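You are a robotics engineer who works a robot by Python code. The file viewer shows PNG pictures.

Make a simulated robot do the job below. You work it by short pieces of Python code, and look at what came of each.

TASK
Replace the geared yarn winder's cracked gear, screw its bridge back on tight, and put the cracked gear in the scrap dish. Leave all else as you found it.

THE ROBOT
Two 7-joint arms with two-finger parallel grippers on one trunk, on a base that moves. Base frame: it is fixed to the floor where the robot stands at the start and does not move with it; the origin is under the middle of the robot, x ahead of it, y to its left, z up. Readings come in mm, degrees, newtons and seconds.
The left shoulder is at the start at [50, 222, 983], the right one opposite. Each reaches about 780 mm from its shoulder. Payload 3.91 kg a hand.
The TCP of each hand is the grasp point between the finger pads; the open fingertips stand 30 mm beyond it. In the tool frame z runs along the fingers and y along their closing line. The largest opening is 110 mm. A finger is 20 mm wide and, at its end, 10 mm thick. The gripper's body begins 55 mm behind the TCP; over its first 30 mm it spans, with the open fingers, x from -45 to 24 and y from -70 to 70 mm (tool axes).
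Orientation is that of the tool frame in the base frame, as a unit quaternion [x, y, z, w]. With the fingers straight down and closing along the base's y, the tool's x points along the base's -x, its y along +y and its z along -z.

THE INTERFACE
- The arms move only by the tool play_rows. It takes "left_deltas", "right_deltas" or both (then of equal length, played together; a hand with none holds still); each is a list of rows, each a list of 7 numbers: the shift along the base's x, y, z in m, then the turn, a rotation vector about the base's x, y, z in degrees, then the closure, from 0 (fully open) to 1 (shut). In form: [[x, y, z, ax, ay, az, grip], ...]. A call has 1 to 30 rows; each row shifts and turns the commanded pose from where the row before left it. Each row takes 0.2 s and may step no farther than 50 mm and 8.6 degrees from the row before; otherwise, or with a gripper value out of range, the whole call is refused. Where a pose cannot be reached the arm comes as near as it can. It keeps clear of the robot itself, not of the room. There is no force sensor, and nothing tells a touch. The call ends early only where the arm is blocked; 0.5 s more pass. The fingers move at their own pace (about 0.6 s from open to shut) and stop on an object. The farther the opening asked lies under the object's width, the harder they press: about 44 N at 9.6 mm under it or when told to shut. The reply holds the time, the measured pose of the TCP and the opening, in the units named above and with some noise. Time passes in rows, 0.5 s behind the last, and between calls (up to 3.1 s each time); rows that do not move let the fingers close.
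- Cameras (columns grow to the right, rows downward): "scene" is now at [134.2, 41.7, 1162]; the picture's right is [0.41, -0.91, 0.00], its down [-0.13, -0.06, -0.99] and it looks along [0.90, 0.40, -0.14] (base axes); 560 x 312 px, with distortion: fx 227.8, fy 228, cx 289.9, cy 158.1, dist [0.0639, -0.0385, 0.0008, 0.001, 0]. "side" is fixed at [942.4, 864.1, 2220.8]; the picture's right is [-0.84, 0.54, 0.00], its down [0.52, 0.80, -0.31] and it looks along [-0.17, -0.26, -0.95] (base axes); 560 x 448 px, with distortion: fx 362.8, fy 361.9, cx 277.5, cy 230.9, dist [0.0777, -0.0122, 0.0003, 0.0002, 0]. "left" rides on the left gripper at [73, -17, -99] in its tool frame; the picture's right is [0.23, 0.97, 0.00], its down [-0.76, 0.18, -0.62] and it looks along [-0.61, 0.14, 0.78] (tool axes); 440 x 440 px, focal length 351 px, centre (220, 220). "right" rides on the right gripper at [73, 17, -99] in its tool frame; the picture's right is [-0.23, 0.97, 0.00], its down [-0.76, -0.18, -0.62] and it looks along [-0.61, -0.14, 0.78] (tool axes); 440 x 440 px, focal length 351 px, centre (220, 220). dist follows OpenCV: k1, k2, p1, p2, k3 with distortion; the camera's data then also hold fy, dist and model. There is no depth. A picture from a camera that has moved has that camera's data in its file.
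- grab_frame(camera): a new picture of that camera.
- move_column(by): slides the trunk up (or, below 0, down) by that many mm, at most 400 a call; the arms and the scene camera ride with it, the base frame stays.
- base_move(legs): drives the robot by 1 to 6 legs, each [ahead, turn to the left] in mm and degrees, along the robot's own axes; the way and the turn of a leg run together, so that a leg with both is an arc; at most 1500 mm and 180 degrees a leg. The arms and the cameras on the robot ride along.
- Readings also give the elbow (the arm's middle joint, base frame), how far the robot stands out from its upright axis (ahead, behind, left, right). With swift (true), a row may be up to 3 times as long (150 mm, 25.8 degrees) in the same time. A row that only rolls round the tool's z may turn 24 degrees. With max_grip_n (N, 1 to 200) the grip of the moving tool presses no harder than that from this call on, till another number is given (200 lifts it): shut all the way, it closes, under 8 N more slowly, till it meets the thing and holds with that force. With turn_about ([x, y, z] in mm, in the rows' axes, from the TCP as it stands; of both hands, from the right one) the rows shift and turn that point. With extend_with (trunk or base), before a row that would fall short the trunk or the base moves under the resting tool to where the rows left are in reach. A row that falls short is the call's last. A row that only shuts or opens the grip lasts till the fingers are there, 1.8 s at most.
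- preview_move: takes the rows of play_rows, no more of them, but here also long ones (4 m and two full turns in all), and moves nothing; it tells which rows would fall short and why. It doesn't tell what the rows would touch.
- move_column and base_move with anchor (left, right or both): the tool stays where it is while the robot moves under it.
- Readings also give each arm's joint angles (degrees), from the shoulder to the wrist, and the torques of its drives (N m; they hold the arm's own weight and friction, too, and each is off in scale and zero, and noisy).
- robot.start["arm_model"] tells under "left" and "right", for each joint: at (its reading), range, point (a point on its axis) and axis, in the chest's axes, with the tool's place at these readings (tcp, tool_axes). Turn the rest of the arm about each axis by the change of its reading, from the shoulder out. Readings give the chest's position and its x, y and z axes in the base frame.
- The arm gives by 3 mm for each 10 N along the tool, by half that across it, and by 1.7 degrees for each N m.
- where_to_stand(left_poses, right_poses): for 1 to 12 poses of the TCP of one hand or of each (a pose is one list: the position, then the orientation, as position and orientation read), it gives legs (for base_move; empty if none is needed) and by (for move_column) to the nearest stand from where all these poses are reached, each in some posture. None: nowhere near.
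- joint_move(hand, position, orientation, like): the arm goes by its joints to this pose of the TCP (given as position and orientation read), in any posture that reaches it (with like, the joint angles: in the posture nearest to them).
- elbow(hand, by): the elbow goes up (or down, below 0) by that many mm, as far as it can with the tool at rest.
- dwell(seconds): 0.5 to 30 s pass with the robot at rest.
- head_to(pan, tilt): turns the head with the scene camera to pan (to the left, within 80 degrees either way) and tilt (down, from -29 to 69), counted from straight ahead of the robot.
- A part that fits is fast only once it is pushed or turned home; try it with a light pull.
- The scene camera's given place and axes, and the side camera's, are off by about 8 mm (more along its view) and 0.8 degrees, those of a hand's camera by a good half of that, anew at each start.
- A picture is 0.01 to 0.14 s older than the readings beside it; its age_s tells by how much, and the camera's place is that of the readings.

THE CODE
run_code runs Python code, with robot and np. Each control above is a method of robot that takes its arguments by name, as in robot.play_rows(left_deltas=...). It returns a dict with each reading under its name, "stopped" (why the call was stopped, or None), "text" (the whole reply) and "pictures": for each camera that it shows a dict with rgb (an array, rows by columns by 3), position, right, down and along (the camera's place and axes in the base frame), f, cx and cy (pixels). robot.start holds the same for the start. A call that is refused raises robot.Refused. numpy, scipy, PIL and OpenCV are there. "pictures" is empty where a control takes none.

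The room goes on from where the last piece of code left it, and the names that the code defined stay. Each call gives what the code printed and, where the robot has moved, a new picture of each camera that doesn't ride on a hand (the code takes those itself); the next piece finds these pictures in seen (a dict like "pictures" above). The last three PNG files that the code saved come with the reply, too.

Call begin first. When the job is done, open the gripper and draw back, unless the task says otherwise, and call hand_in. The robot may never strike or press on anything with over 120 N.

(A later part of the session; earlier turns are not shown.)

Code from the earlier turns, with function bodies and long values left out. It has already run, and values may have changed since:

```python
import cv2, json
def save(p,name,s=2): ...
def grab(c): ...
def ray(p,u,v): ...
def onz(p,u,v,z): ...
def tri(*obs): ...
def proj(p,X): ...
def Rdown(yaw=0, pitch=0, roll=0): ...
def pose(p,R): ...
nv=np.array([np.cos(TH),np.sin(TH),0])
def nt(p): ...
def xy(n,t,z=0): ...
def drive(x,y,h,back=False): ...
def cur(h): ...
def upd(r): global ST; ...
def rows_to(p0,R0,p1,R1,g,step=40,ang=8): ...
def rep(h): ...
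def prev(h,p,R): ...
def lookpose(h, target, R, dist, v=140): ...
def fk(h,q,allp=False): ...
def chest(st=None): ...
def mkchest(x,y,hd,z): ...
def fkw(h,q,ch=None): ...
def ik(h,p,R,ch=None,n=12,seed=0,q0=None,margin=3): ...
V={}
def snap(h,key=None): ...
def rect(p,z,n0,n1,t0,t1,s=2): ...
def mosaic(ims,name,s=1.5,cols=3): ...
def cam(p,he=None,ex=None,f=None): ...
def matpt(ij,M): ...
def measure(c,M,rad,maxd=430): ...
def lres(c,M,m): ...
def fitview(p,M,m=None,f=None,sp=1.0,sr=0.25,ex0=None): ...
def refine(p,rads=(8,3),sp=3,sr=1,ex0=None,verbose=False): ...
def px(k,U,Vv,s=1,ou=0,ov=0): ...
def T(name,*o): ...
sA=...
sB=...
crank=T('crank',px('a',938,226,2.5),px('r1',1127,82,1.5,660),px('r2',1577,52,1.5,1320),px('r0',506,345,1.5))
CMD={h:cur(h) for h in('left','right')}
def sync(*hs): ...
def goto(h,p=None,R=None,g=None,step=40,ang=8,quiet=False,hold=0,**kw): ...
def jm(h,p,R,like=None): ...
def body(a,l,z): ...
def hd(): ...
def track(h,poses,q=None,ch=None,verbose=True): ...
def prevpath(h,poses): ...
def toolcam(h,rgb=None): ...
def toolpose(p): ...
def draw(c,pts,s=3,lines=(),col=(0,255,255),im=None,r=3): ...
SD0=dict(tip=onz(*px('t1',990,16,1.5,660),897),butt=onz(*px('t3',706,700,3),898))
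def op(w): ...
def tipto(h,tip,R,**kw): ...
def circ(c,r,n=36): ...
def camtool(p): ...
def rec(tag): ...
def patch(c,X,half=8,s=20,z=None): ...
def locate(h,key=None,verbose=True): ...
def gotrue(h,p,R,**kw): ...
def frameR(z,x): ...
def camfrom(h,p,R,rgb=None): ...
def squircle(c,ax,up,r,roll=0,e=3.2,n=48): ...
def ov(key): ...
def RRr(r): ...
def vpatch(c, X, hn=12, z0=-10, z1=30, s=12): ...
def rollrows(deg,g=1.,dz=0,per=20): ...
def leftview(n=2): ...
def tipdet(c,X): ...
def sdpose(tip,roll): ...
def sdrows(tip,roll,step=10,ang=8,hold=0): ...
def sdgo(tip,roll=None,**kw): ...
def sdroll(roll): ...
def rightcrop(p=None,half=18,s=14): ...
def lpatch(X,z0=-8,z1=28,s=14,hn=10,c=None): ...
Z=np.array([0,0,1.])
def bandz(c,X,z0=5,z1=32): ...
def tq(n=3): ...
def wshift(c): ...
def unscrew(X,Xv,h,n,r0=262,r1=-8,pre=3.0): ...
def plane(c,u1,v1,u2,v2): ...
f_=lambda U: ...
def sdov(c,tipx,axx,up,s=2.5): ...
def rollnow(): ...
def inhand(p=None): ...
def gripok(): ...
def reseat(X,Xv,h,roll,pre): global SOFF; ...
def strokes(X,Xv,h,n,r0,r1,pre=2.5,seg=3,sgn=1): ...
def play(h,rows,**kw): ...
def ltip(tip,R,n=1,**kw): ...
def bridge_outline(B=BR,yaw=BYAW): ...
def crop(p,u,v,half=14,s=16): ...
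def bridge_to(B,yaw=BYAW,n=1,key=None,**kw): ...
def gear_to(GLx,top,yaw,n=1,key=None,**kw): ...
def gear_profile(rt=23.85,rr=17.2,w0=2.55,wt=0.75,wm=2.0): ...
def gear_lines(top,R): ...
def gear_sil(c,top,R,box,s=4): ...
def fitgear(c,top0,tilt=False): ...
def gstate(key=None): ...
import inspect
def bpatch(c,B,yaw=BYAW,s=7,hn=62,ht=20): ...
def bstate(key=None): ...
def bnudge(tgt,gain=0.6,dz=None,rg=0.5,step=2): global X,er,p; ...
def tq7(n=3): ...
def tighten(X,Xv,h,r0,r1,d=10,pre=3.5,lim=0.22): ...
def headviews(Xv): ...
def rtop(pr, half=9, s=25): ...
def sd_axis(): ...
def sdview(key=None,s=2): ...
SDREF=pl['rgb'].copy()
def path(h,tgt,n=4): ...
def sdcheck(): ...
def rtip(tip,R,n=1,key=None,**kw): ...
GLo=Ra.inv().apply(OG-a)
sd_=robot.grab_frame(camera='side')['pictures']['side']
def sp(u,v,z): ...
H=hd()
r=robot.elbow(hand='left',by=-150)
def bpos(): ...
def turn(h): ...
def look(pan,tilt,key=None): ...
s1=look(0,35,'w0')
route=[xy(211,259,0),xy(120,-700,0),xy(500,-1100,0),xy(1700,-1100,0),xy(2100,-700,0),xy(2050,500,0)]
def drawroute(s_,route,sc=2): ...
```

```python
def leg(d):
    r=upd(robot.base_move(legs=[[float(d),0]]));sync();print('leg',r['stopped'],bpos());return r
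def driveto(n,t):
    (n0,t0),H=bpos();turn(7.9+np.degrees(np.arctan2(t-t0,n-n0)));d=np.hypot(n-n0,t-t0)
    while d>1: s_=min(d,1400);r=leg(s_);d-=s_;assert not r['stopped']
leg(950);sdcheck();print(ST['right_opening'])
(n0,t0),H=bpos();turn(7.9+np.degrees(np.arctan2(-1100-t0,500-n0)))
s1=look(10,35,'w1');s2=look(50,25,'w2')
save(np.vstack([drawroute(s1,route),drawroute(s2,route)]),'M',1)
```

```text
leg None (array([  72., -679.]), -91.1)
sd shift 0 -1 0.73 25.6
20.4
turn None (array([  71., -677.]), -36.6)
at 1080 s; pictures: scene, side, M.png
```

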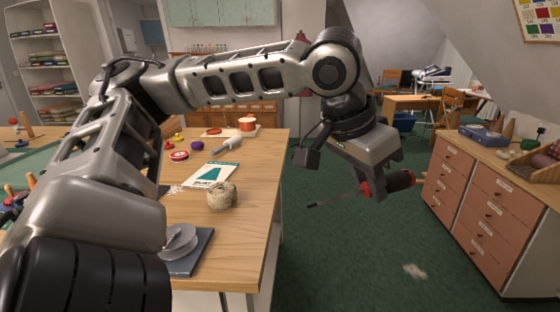

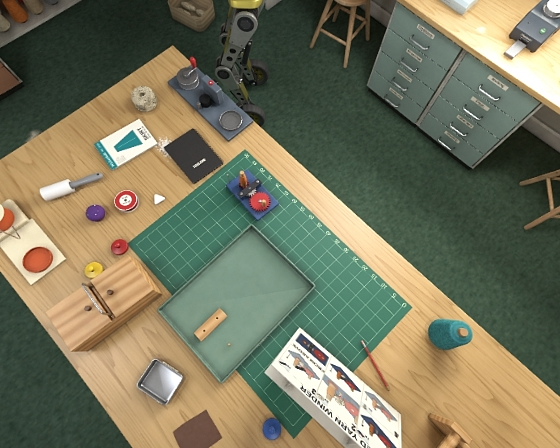

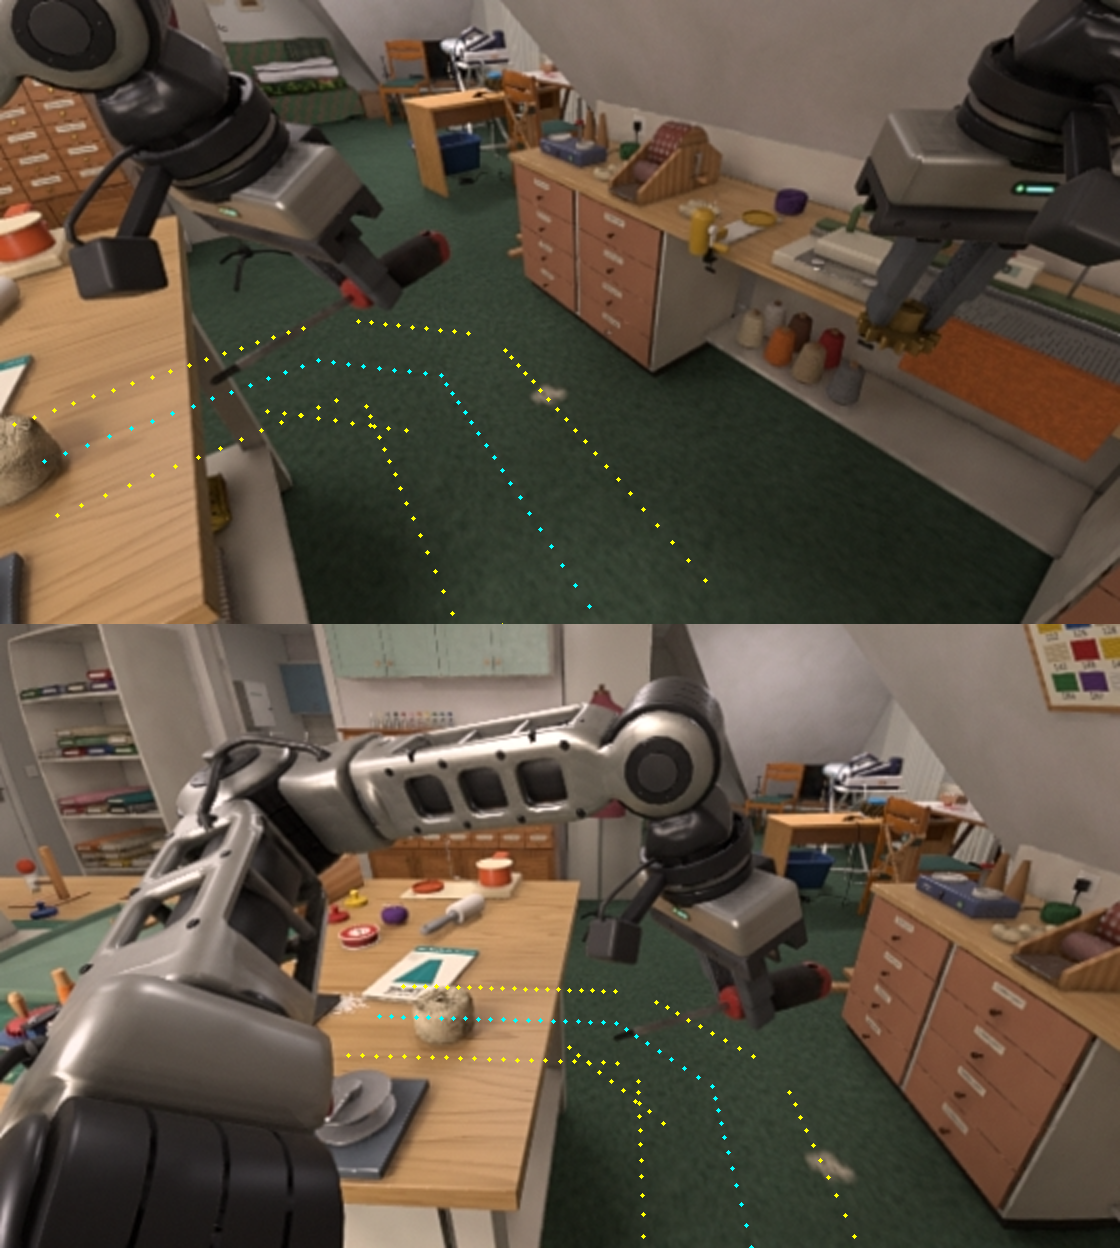

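```python
print('fluff',nt(onz(V['w1'],274,198,0)).round(),'form foot',nt(onz(V['w1'],118,145,0)).round(),'table far leg',nt(onz(V['w1'],146,244,0)).round(),'far corner',nt(onz(V['w2'],289.5,(881-624)/2,876)).round(),'near corner',nt(onz(V['w2'],259,(1190-624)/2,876)).round())
leg(480)
(n0,t0),H=bpos();turn(7.9+np.degrees(np.arctan2(-1020-t0,1700-n0)))
s1=look(0,40,'w3')
route=[xy(n0,t0,0),xy(1700,-1020,0),xy(2080,-650,0),xy(2050,500,0)]
save(drawroute(s1,route),'M',1);sdcheck();print(ST['right_opening'])
```

```text
fluff [ 1341. -1408.     0.] form foot [2981. -451.    0.] table far leg [1462. -515.    0.] far corner [1647. -558.  876.] near corner [ 537. -598.  876.]
leg None (array([  412., -1021.]), -36.8)
turn None (array([  415., -1022.]), 9.4)
sd shift 0 0 0.82 25.4
20.4
at 1087 s; pictures: scene, side, M.png
```

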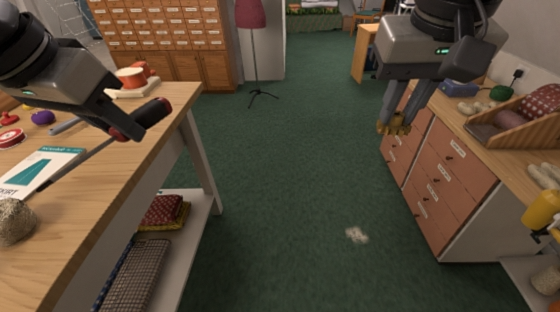

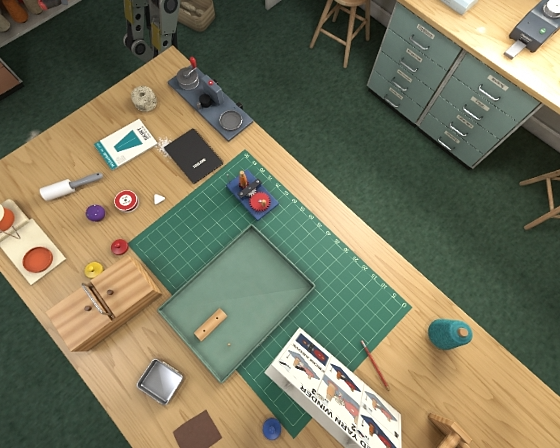

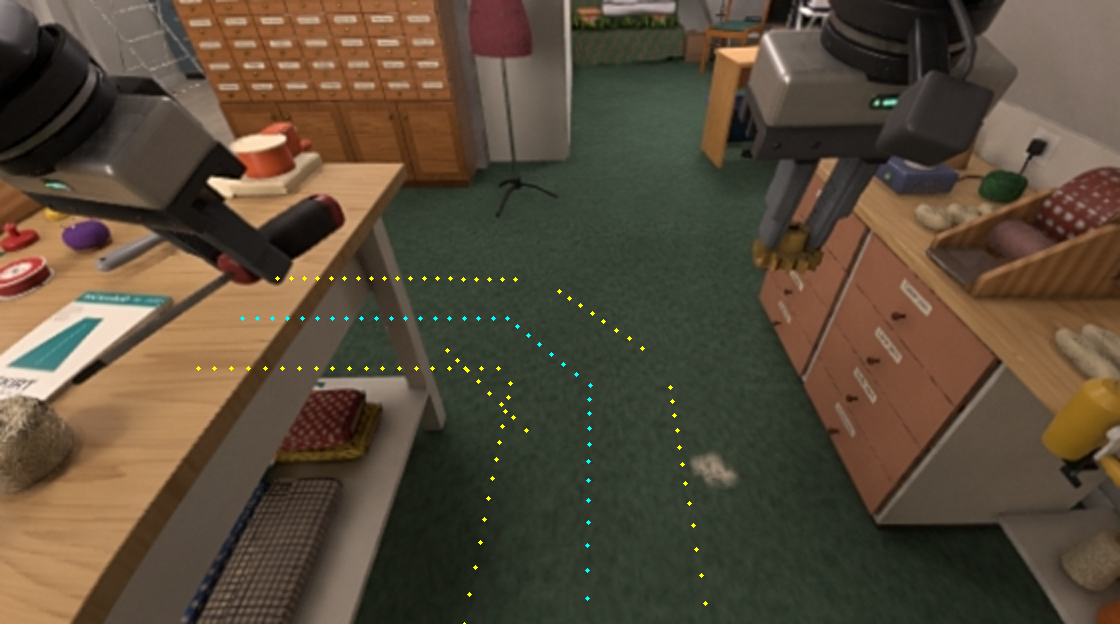

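```python
pl=sdcheck();save(np.hstack([SDREF,pl['rgb']]),'L',1.6)
```

```text
sd shift 0 0 0.82 25.4
at 1087 s; pictures: L.png
```

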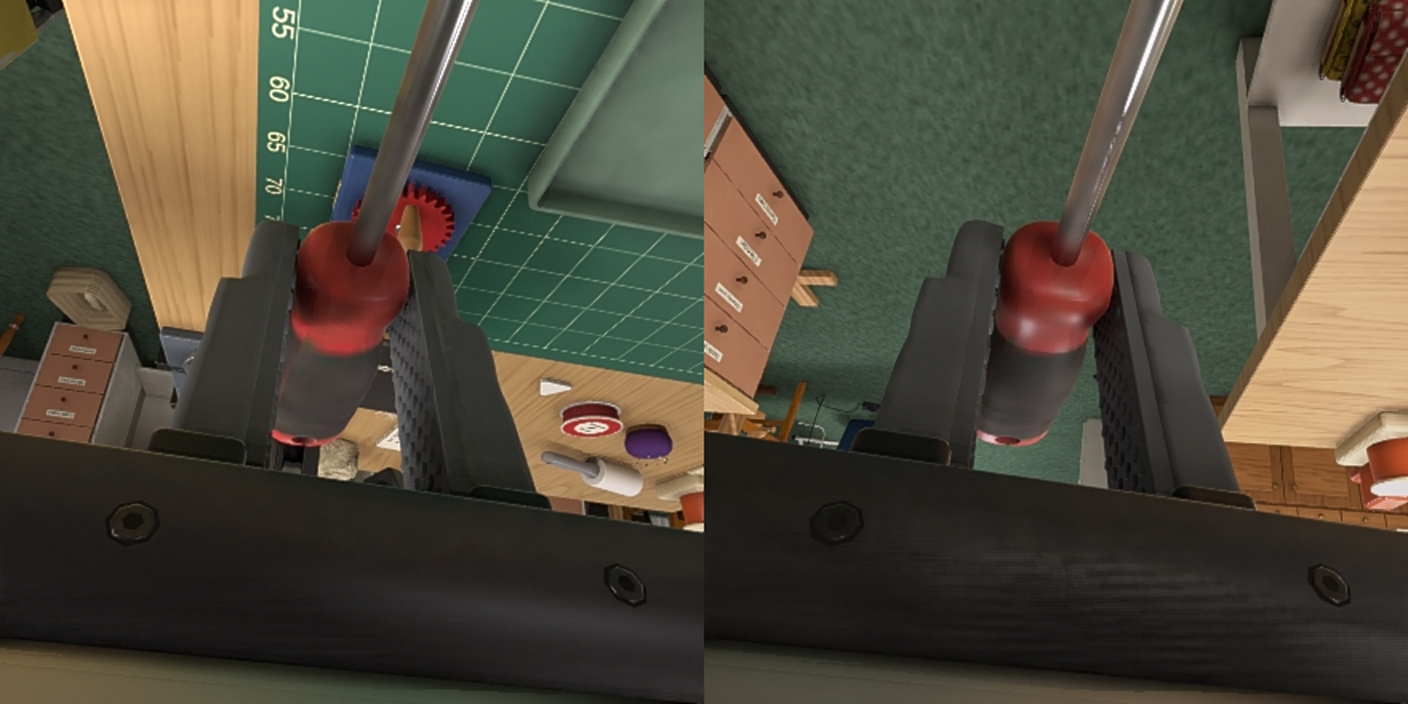

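```python
leg(1350);sdcheck();print(ST['right_opening'])
turn(7.9+45);leg(470);sdcheck()
turn(7.9+90);sdcheck();print(ST['right_opening'])
s1=look(0,35,'w4');(n0,t0),H=bpos()
route=[xy(n0,t0,0),xy(2050,600,0)]
s2=look(45,30,'w5')
save(np.vstack([drawroute(s1,route),drawroute(s2,route)]),'M',1)
```

```text
leg None (array([1779., -962.]), 11.2)
sd shift 0 1 0.9 25.4
20.4
turn None (array([1780., -961.]), 53.5)
leg None (array([2121., -621.]), 52.4)
sd shift 1 0 0.83 25.4
turn None (array([2121., -626.]), 98.8)
sd shift 0 0 0.89 25.4
20.4
at 1105 s; pictures: scene, side, M.png
```

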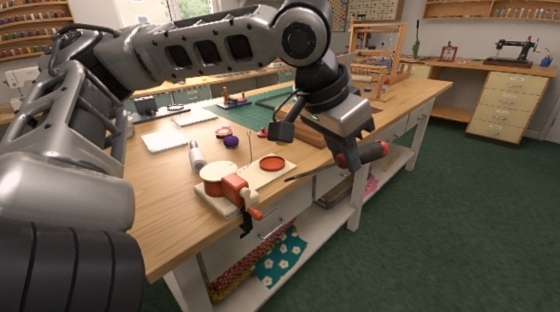

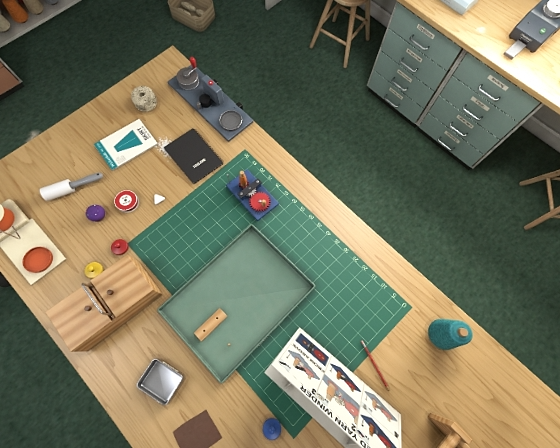

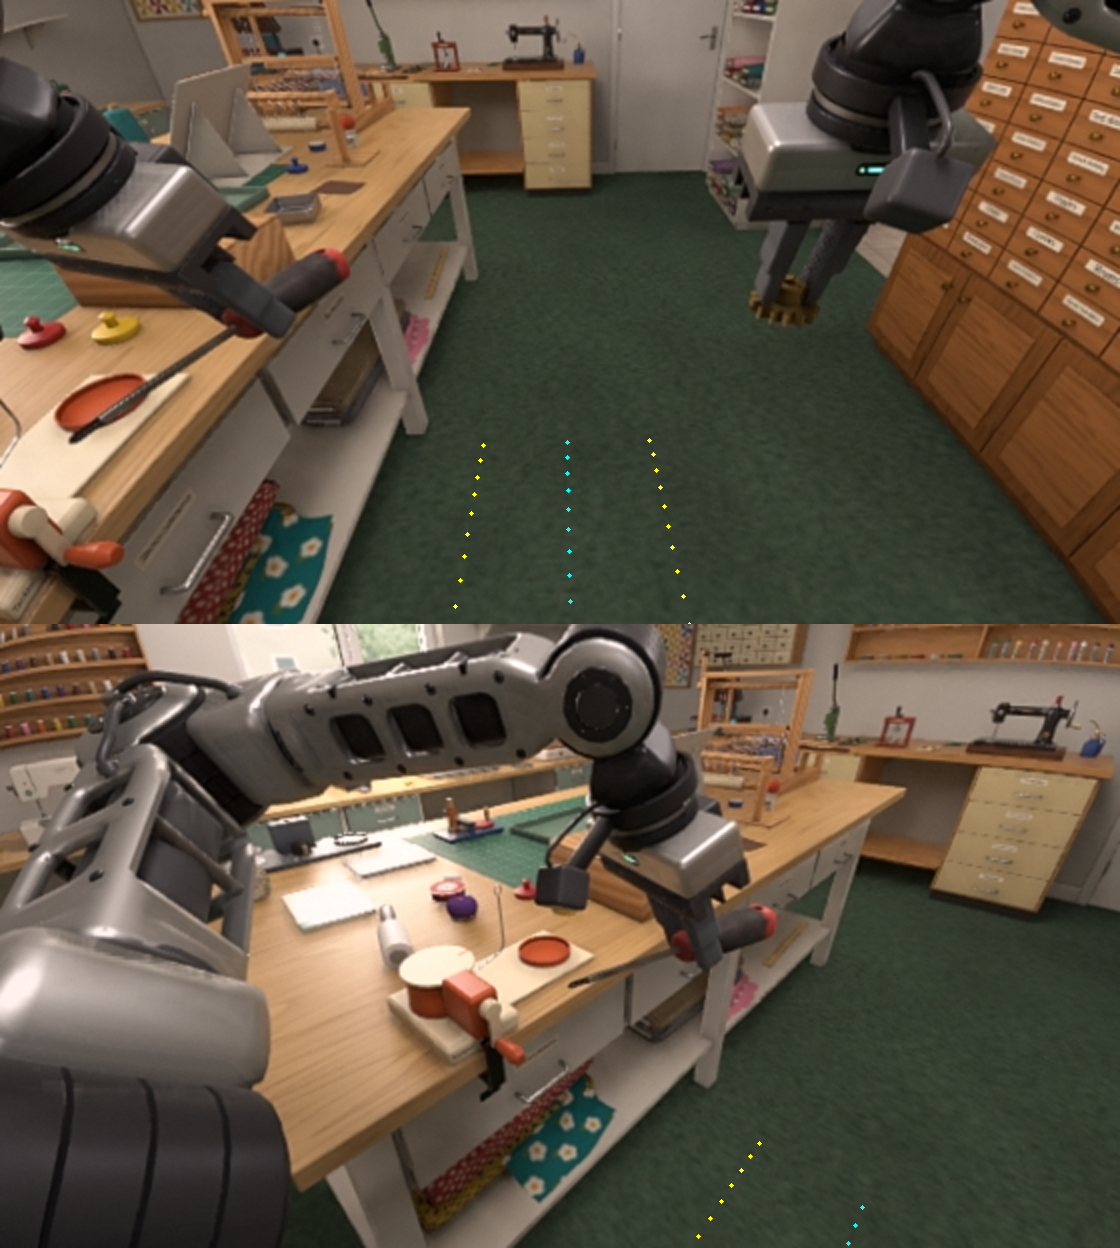

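```python
print('leg',nt(onz(V['w4'],208,216,0)).round(),'far edge',[nt(onz(V['w4'],u/2,v/2,876)).round() for u,v in((469,112),(350,258),(180,432))])
leg(1200);sdcheck();print(ST['right_opening'])
turn(7.9+183);sdcheck()
s1=look(0,35,'w6')
def mark(s_,pts,sc=2,lines=()):
    im=cv2.resize(np.ascontiguousarray(s_['rgb']),None,fx=sc,fy=sc,interpolation=cv2.INTER_CUBIC)
    for X_ in pts:
        q_=(proj(s_,X_)+.5)*sc;cv2.circle(im,(int(q_[0]),int(q_[1])),4,(0,255,255),1)
    return im
save(mark(s1,[sA,sB,crank,SD0['tip'],SD0['butt'],xy(1400,538,880)]),'M',1)
```

```text
leg [1493.  642.    0.] far edge [array([1572., 1747.,  876.]), array([1632.,  342.,  876.]), array([1620., -111.,  876.])]
leg None (array([2108.,  569.]), 97.7)
sd shift 0 0 0.84 25.4
20.4
turn None (array([2109.,  575.]), -165.1)
sd shift 1 0 0.83 25.4
at 1117 s; pictures: scene, side, M.png
```

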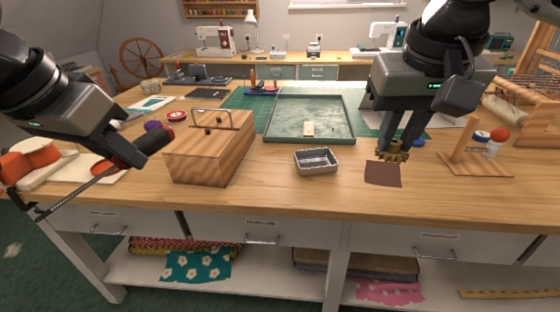

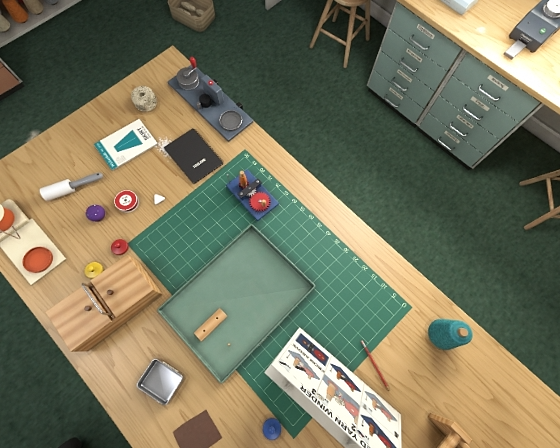

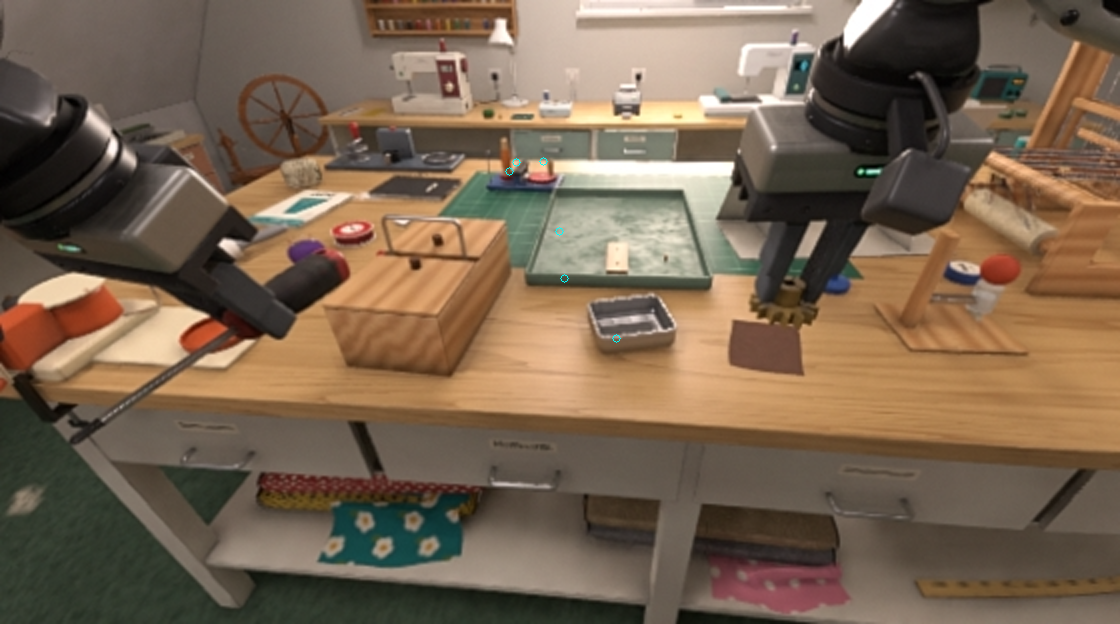

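```python
print('edge',[nt(onz(V['w6'],u/2,v/2,876)).round() for u,v in((300,398),(620,420),(900,438))])
print('dish rim',[nt(onz(V['w6'],u/2,v/2,905)).round() for u,v in((588,300),(660,294),(676,329),(598,336))])
print('tray rim',[nt(onz(V['w6'],u/2,v/2,905)).round() for u,v in((527,273),(711,277),(684,191),(556,190))])
print('box top',[nt(onz(V['w6'],u/2,v/2,990)).round() for u,v in((325,308),(440,314),(508,221))])
leg(170);sdcheck()
s1=look(0,42,'w7')
pr=snap('right','d0');save(pr['rgb'],'R',2)
st=robot.start['pictures']
print(st.keys())
s0=st['side']['rgb'];sn=robot.grab_frame(camera='side')['pictures']['side']['rgb']
save(np.hstack([s0[215:415,120:330],sn[215:415,120:330]]),'M',3.5)
```

```text
edge [array([1579.,  128.,  876.]), array([1566.,  555.,  876.]), array([1548.,  891.,  876.])]
dish rim [array([1336.,  487.,  905.]), array([1301.,  607.,  905.]), array([1399.,  629.,  905.]), array([1432.,  513.,  905.])]
tray rim [array([1259.,  366.,  905.]), array([1232.,  698.,  905.]), array([789., 675., 905.]), array([821., 345., 905.])]
box top [array([1528.,  170.,  990.]), array([1523.,  319.,  990.]), array([1226.,  330.,  990.])]
leg None (array([1949.,  551.]), -164.9)
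sd shift 1 0 0.77 25.4
dict_keys(['scene', 'right', 'left', 'side'])
at 1120 s; pictures: scene, side, R.png, M.png
```

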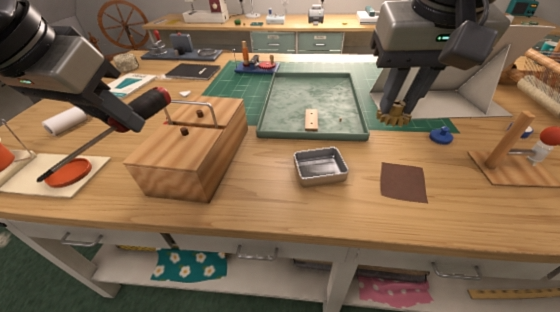

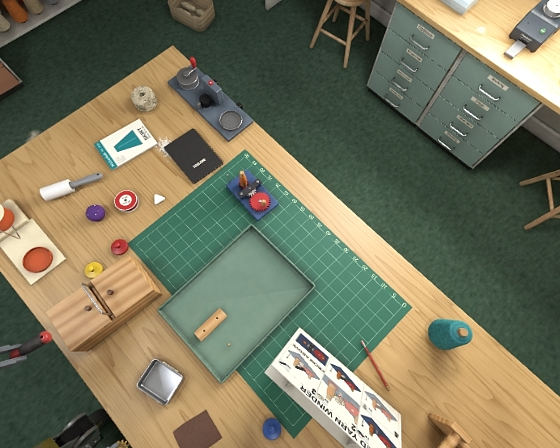

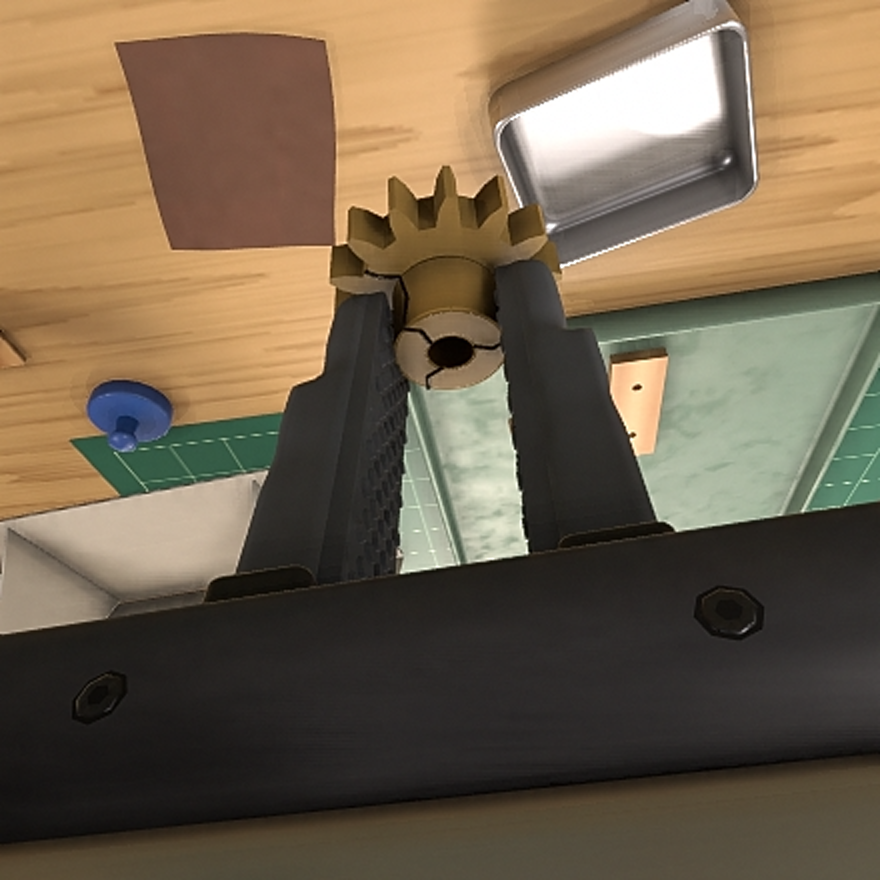

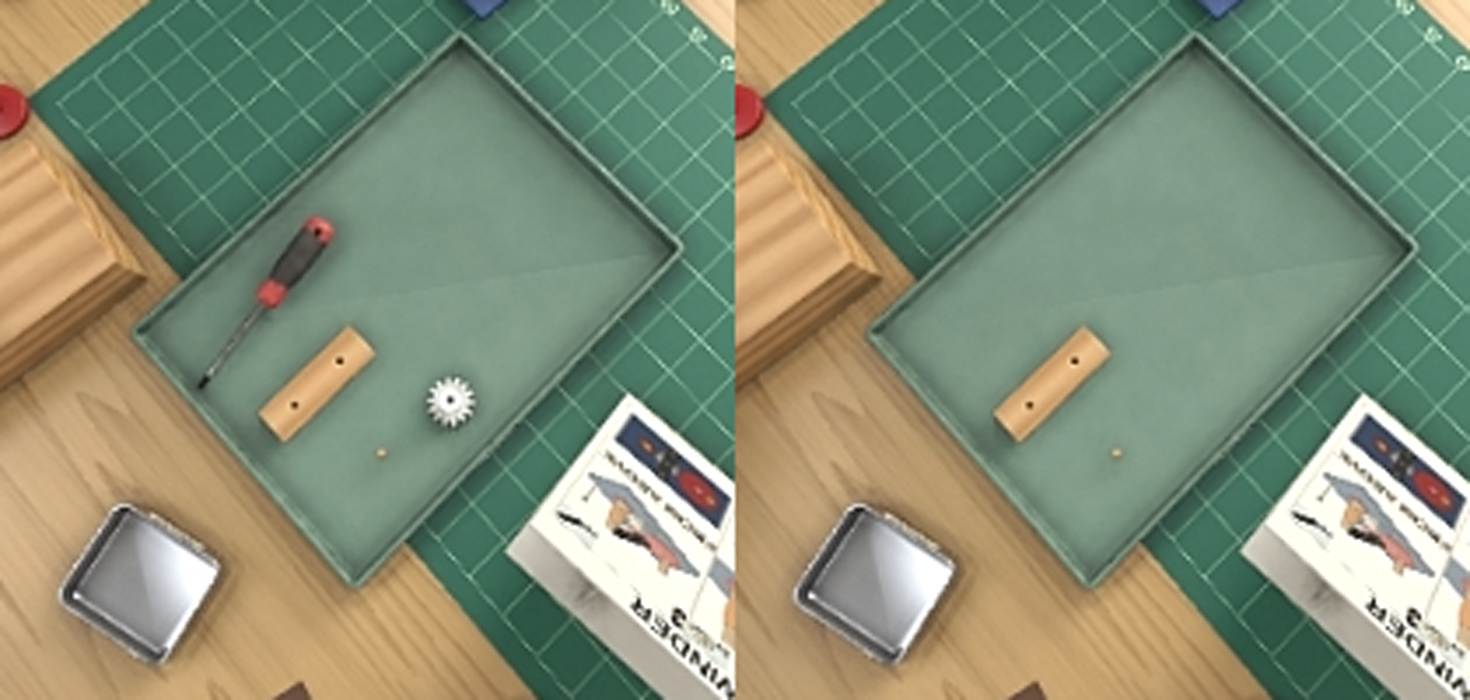

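```python
c=cam(V['d0'])
for z_ in(900,915): print([nt(onz(c,u/2,v/2,z_)).round() for u,v in((492,122),(748,16),(760,194),(556,268))])
print(nt(cur('right')[0]),bpos(),ST['chest position'])
Rd=Rdown(200,15)
prevpath('right',[(xy(1440,560,1060),Rd),(xy(1395,550,930),Rd)])
```

```text
[array([1414.,  615.,  900.]), array([1452.,  499.,  900.]), array([1357.,  466.,  900.]), array([1317.,  578.,  900.])]
[array([1422.,  616.,  915.]), array([1459.,  505.,  915.]), array([1368.,  474.,  915.]), array([1330.,  581.,  915.])]
[1508.9   643.72 1161.1 ] (array([1948.,  551.]), -164.9) [1851.5, 813.8, 1187.7]
2 every row is in reach
at 1120 s; pictures: scene, side
```

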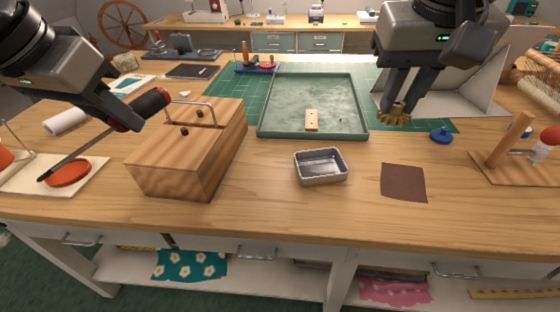

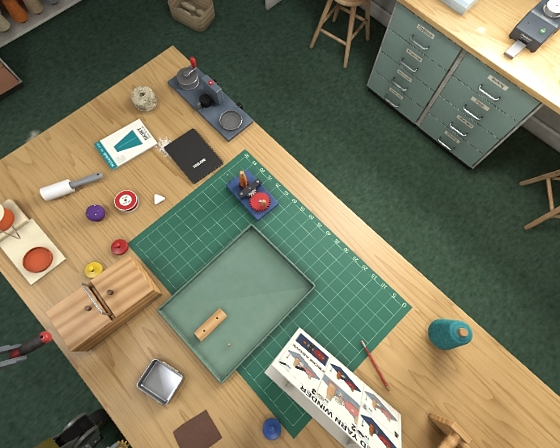

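```python
Rd=Rdown(205,15)
goto('right',xy(1410,545,1060),Rd,step=20,hold=2)
pr=snap('right','d1');save(pr['rgb'],'R',2);sdcheck()
```

```text
right p [1322.1  734.2 1059.9] nt [1410.46  545.52 1059.9 ] z [-0.24 -0.11 -0.97] y [ 0.42 -0.91  0.  ] open 20.4 q [97.9, 22.0, -91.0, 84.3, 85.1, -83.4, 53.0]
   err [ 0.39  0.58 -0.1 ] [-0.12  0.16  0.05]
sd shift 1 0 0.77 25.4
at 1123 s; pictures: scene, side, R.png
```

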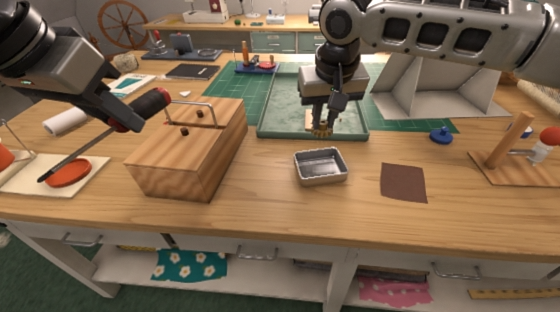

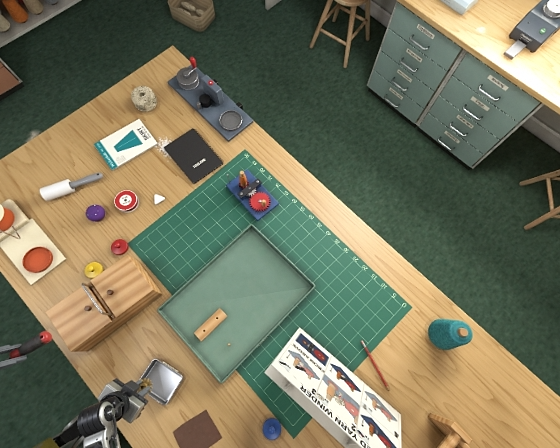

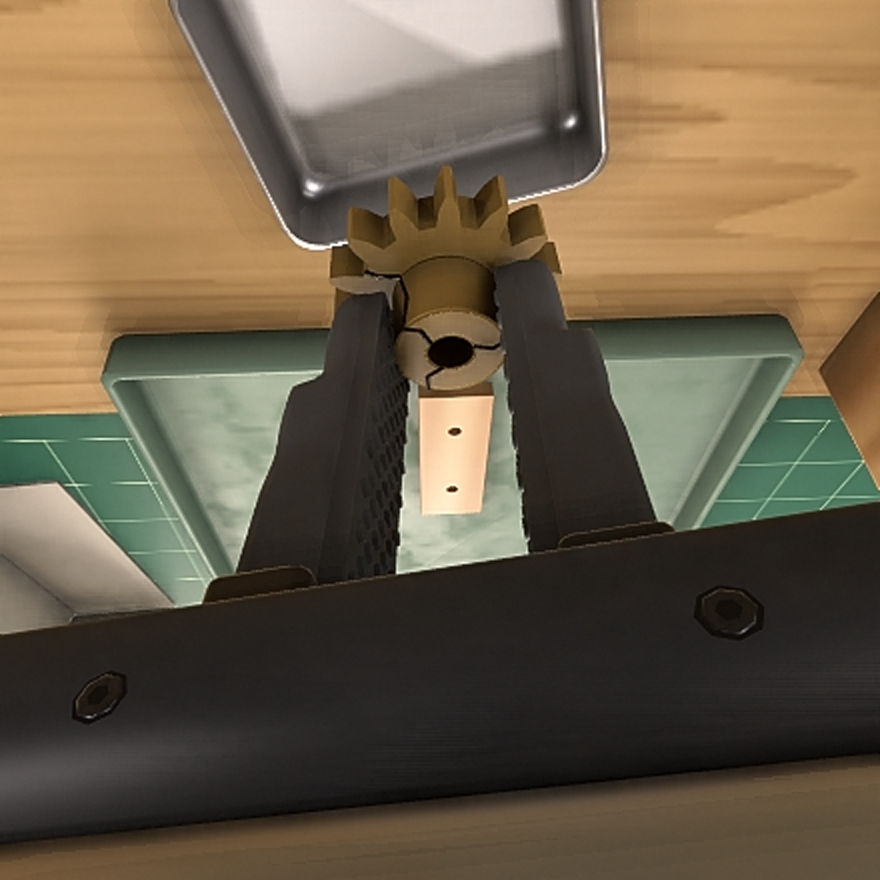

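```python
c0,c1=cam(V['d0']),cam(V['d1'])
def tri2(ca,ua,cb,ub):
    o1,d1=ray(ca,ua[0]/2-.25,ua[1]/2-.25);o2,d2=ray(cb,ub[0]/2-.25,ub[1]/2-.25)
    s=np.linalg.lstsq(np.stack([d1,-d2],1),o2-o1,rcond=None)[0];P1,P2=o1+d1*s[0],o2+d2*s[1];return (P1+P2)/2,np.linalg.norm(P1-P2)
for ua,ub in(((752,195),(598,173)),((728,160),(570,122)),((637,386),(454,431)),((633,435),(452,489))):
    P_,e_=tri2(c0,ua,c1,ub);print(nt(P_),round(e_,1))
print([nt(onz(c1,u/2,v/2,912)).round() for u,v in((606,182),(297,254))])
```

```text
[1371.46  481.7   920.55] 0.7
[1374.36  487.12  892.29] 1.8
[1206.    513.68  905.47] 1.1
[1147.16  508.46  905.37] 0.3
[array([1362.,  475.,  912.]), array([1325.,  588.,  912.])]
at 1123 s; pictures: none, as the robot has not moved
```

```python
DC=xy(1396,545,0)
def gtop(): 
    a,Ra=cur('right');return a+Ra.apply(GLo)
goto('right',DC+Z*(940+24)-Rd.apply(GLo),Rd,step=15,hold=2)
i0=snap('right','d2')['rgb']
goto('right',DC+Z*(890+24)-Rd.apply(GLo),Rd,step=7,hold=2)
print(nt(gtop()),ST['right_joint torques'])
i1=snap('right','d3')['rgb'];save(np.hstack([i0,i1]),'R',1.6)
```

```text
right p [1313.9  732.4  980.9] nt [1402.09  544.86  980.9 ] z [-0.24 -0.11 -0.97] y [ 0.42 -0.91  0.  ] open 20.4 q [89.7, 21.4, -94.1, 82.5, 78.2, -76.4, 53.1]
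   err [ 0.66 -1.08 -1.66] [-0.13  0.15 -0.06]
right p [1313.1  733.7  931.8] nt [1401.48  546.26  931.8 ] z [-0.24 -0.11 -0.97] y [ 0.42 -0.91  0.  ] open 20.4 q [86.9, 20.7, -98.1, 81.2, 76.1, -71.1, 54.0]
   err [-0.14  0.22 -0.76] [-0.13  0.15 -0.06]
[1395.84  545.21  913.26] [22.02, 1.33, 5.73, 0.06, -0.12, 0.13, 0.09]
at 1127 s; pictures: scene, side, R.png
```

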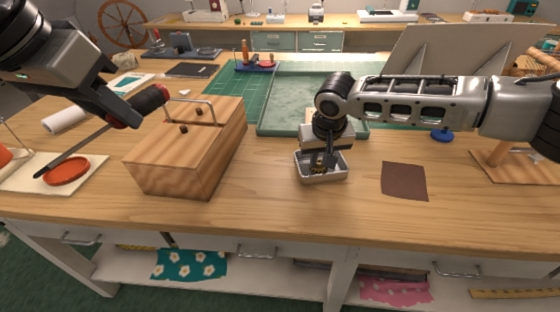

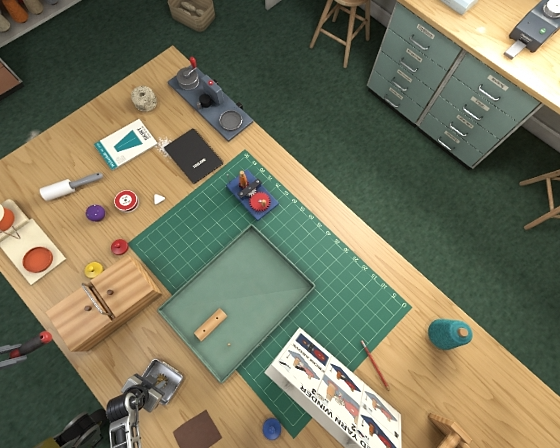

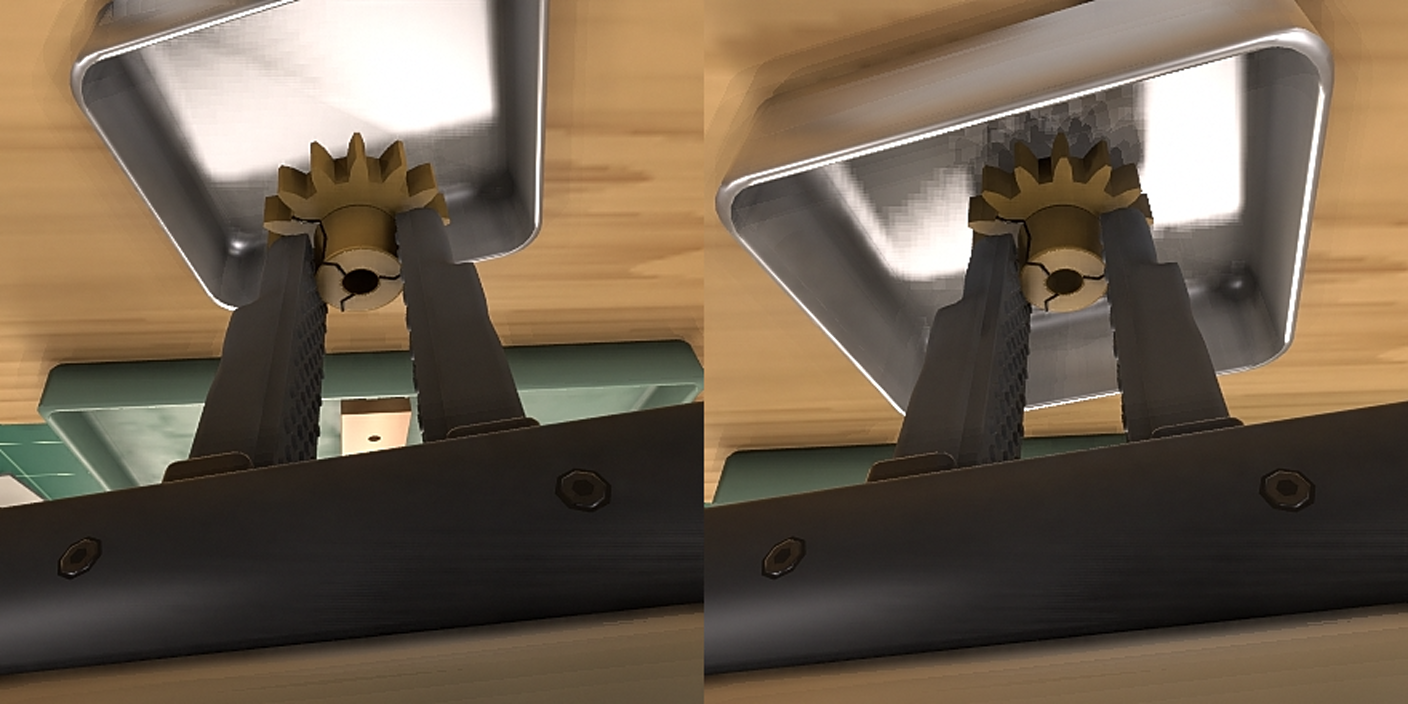

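```python
t0_=ST['right_joint torques'][0]
for i in range(7):
    goto('right',CMD['right'][0]-Z*2,step=1,hold=1,quiet=True)
    tqs=ST['right_joint torques'];print(round(gtop()[2]-24,1),round((cur('right')[0]-CMD['right'][0])[2],1),tqs)
    if tqs[0]<t0_-2.6: break
save(snap('right','d4')['rgb'],'R',1.6)
```

```text
886.7 -1.4 [21.06, 0.54, 5.6, -0.39, -0.18, 0.21, 0.07]
885.9 -0.2 [21.24, 0.57, 5.54, -0.28, -0.24, 0.25, 0.1]
885.4 1.3 [19.32, 1.9, 4.91, -0.1, -0.1, 0.06, 0.05]
at 1129 s; pictures: scene, side, R.png
```

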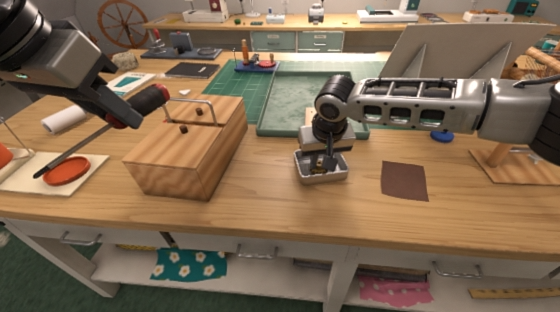

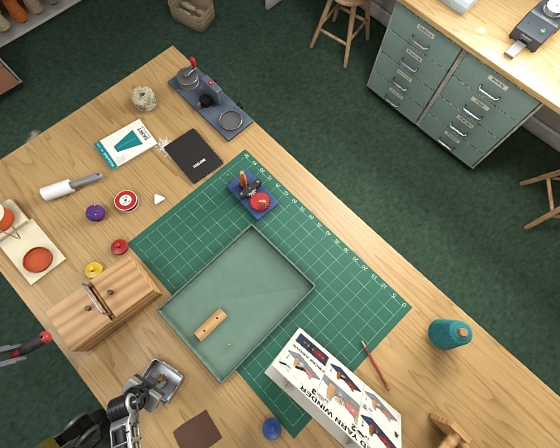

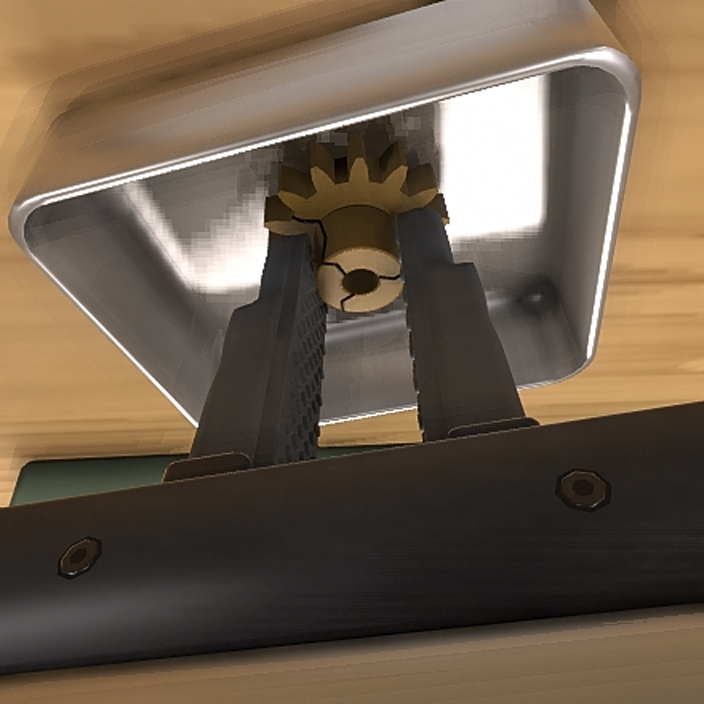

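```python
goto('right',CMD['right'][0]-Z*1.2,step=1,hold=1,quiet=True);tqs=ST['right_joint torques'];print(round(gtop()[2]-24,1),tqs)
assert tqs[0]<20
goto('right',CMD['right'][0]+Z*1.7,step=1,hold=1,quiet=True);print(round(gtop()[2]-24,1),ST['right_joint torques'])
goto('right',g=op(34),hold=5,quiet=True);i0=snap('right')['rgb']
goto('right',CMD['right'][0]+Z*25,step=5,quiet=True)
goto('right',CMD['right'][0]+Z*50+nv*15,step=12,hold=2)
i1=snap('right','d5')['rgb'];save(np.hstack([i0,i1]),'R',1.6)
```

```text
885.4 [17.39, 0.74, 3.61, -0.16, 0.07, 0.06, 0.11]
885.4 [19.69, 1.54, 4.78, 0.04, -0.01, 0.12, 0.09]
right p [1331.3  735.7 1001. ] nt [1419.78  545.74 1001.  ] z [-0.24 -0.11 -0.97] y [ 0.42 -0.91 -0.  ] open 34.0 q [93.3, 23.0, -94.4, 87.9, 80.5, -78.4, 56.5]
   err [ 3.24  0.14 -1.1 ] [-0.02  0.18 -0.08]
at 1135 s; pictures: scene, side, R.png
```

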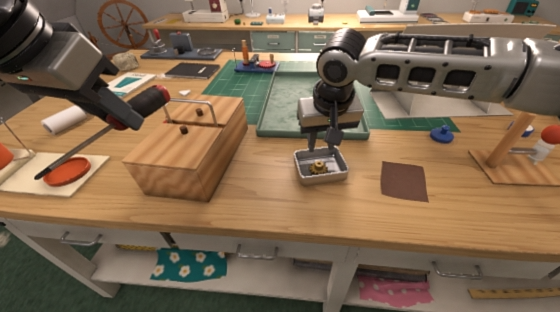

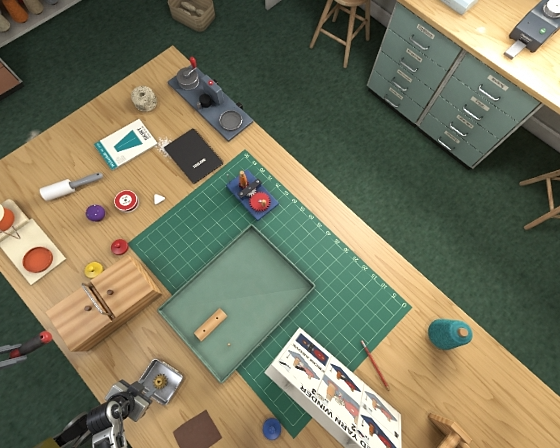

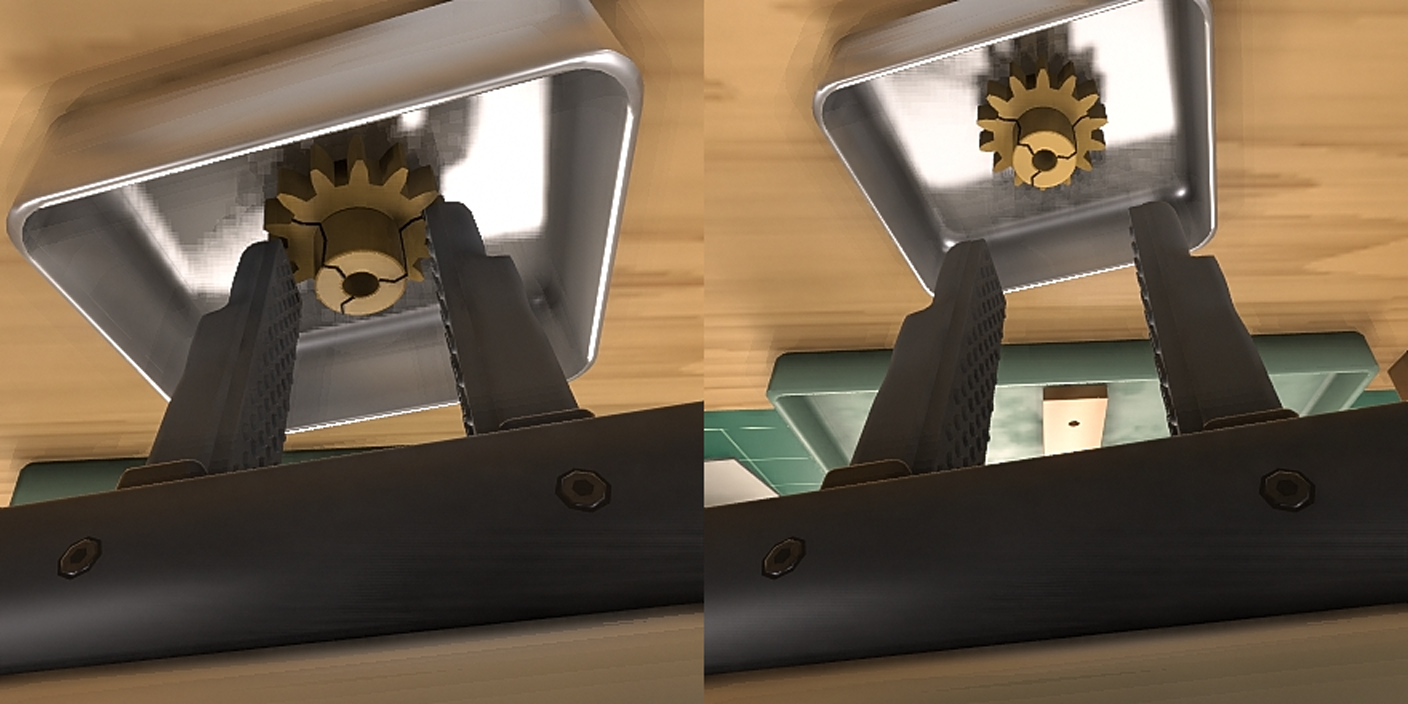

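```python
goto('right',CMD['right'][0]+Z*70,step=20,quiet=True)
goto('right',xy(1430,500,1130),Rdown(205,25),step=20,hold=2,quiet=True)
pr=snap('right','d6');save(pr['rgb'],'R',2)
S_=robot.start['pictures']['side']
def ssp(u,v,z): return onz(S_,120+u/3.5-.36,215+v/3.5-.36,z)
h1,h2=ssp(340,360,903),ssp(294,405,903)
bt,nk_,tp=ssp(326,217,897),ssp(265,306,897),ssp(199,388,897)
print(nt(h1),nt(h2),'butt',nt(bt),'neck',nt(nk_),'tip',nt(tp),np.linalg.norm(tp-bt))
H1,H2=xy(1147.2,508.5,905.4),xy(1206,513.7,905.4)
dlt=(H1+H2-h1-h2)/2;print(nt(dlt))
print('new neck',nt(nk_+dlt),'tip',nt(tp+dlt),'butt',nt(bt+dlt),np.degrees(np.arctan2((tp-bt)[1],(tp-bt)[0])))
print('tray corners',[nt(ssp(u,v,912)+dlt).round() for u,v in((132,333),(357,589),(462,33))],'box corner',nt(ssp(147,275,990)+dlt).round(),nt(ssp(147,275,876)+dlt).round())
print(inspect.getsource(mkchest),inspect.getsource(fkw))
```

```text
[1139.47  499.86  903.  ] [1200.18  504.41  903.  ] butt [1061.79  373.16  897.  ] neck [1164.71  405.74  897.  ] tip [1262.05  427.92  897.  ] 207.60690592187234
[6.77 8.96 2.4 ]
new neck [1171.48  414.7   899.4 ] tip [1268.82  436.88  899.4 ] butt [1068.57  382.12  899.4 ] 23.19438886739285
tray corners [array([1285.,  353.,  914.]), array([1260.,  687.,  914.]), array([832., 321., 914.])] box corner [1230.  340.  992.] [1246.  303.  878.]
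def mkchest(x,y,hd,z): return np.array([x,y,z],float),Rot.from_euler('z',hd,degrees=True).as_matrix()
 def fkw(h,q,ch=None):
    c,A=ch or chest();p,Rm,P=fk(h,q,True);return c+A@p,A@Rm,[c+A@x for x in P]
at 1137 s; pictures: scene, side, R.png
```

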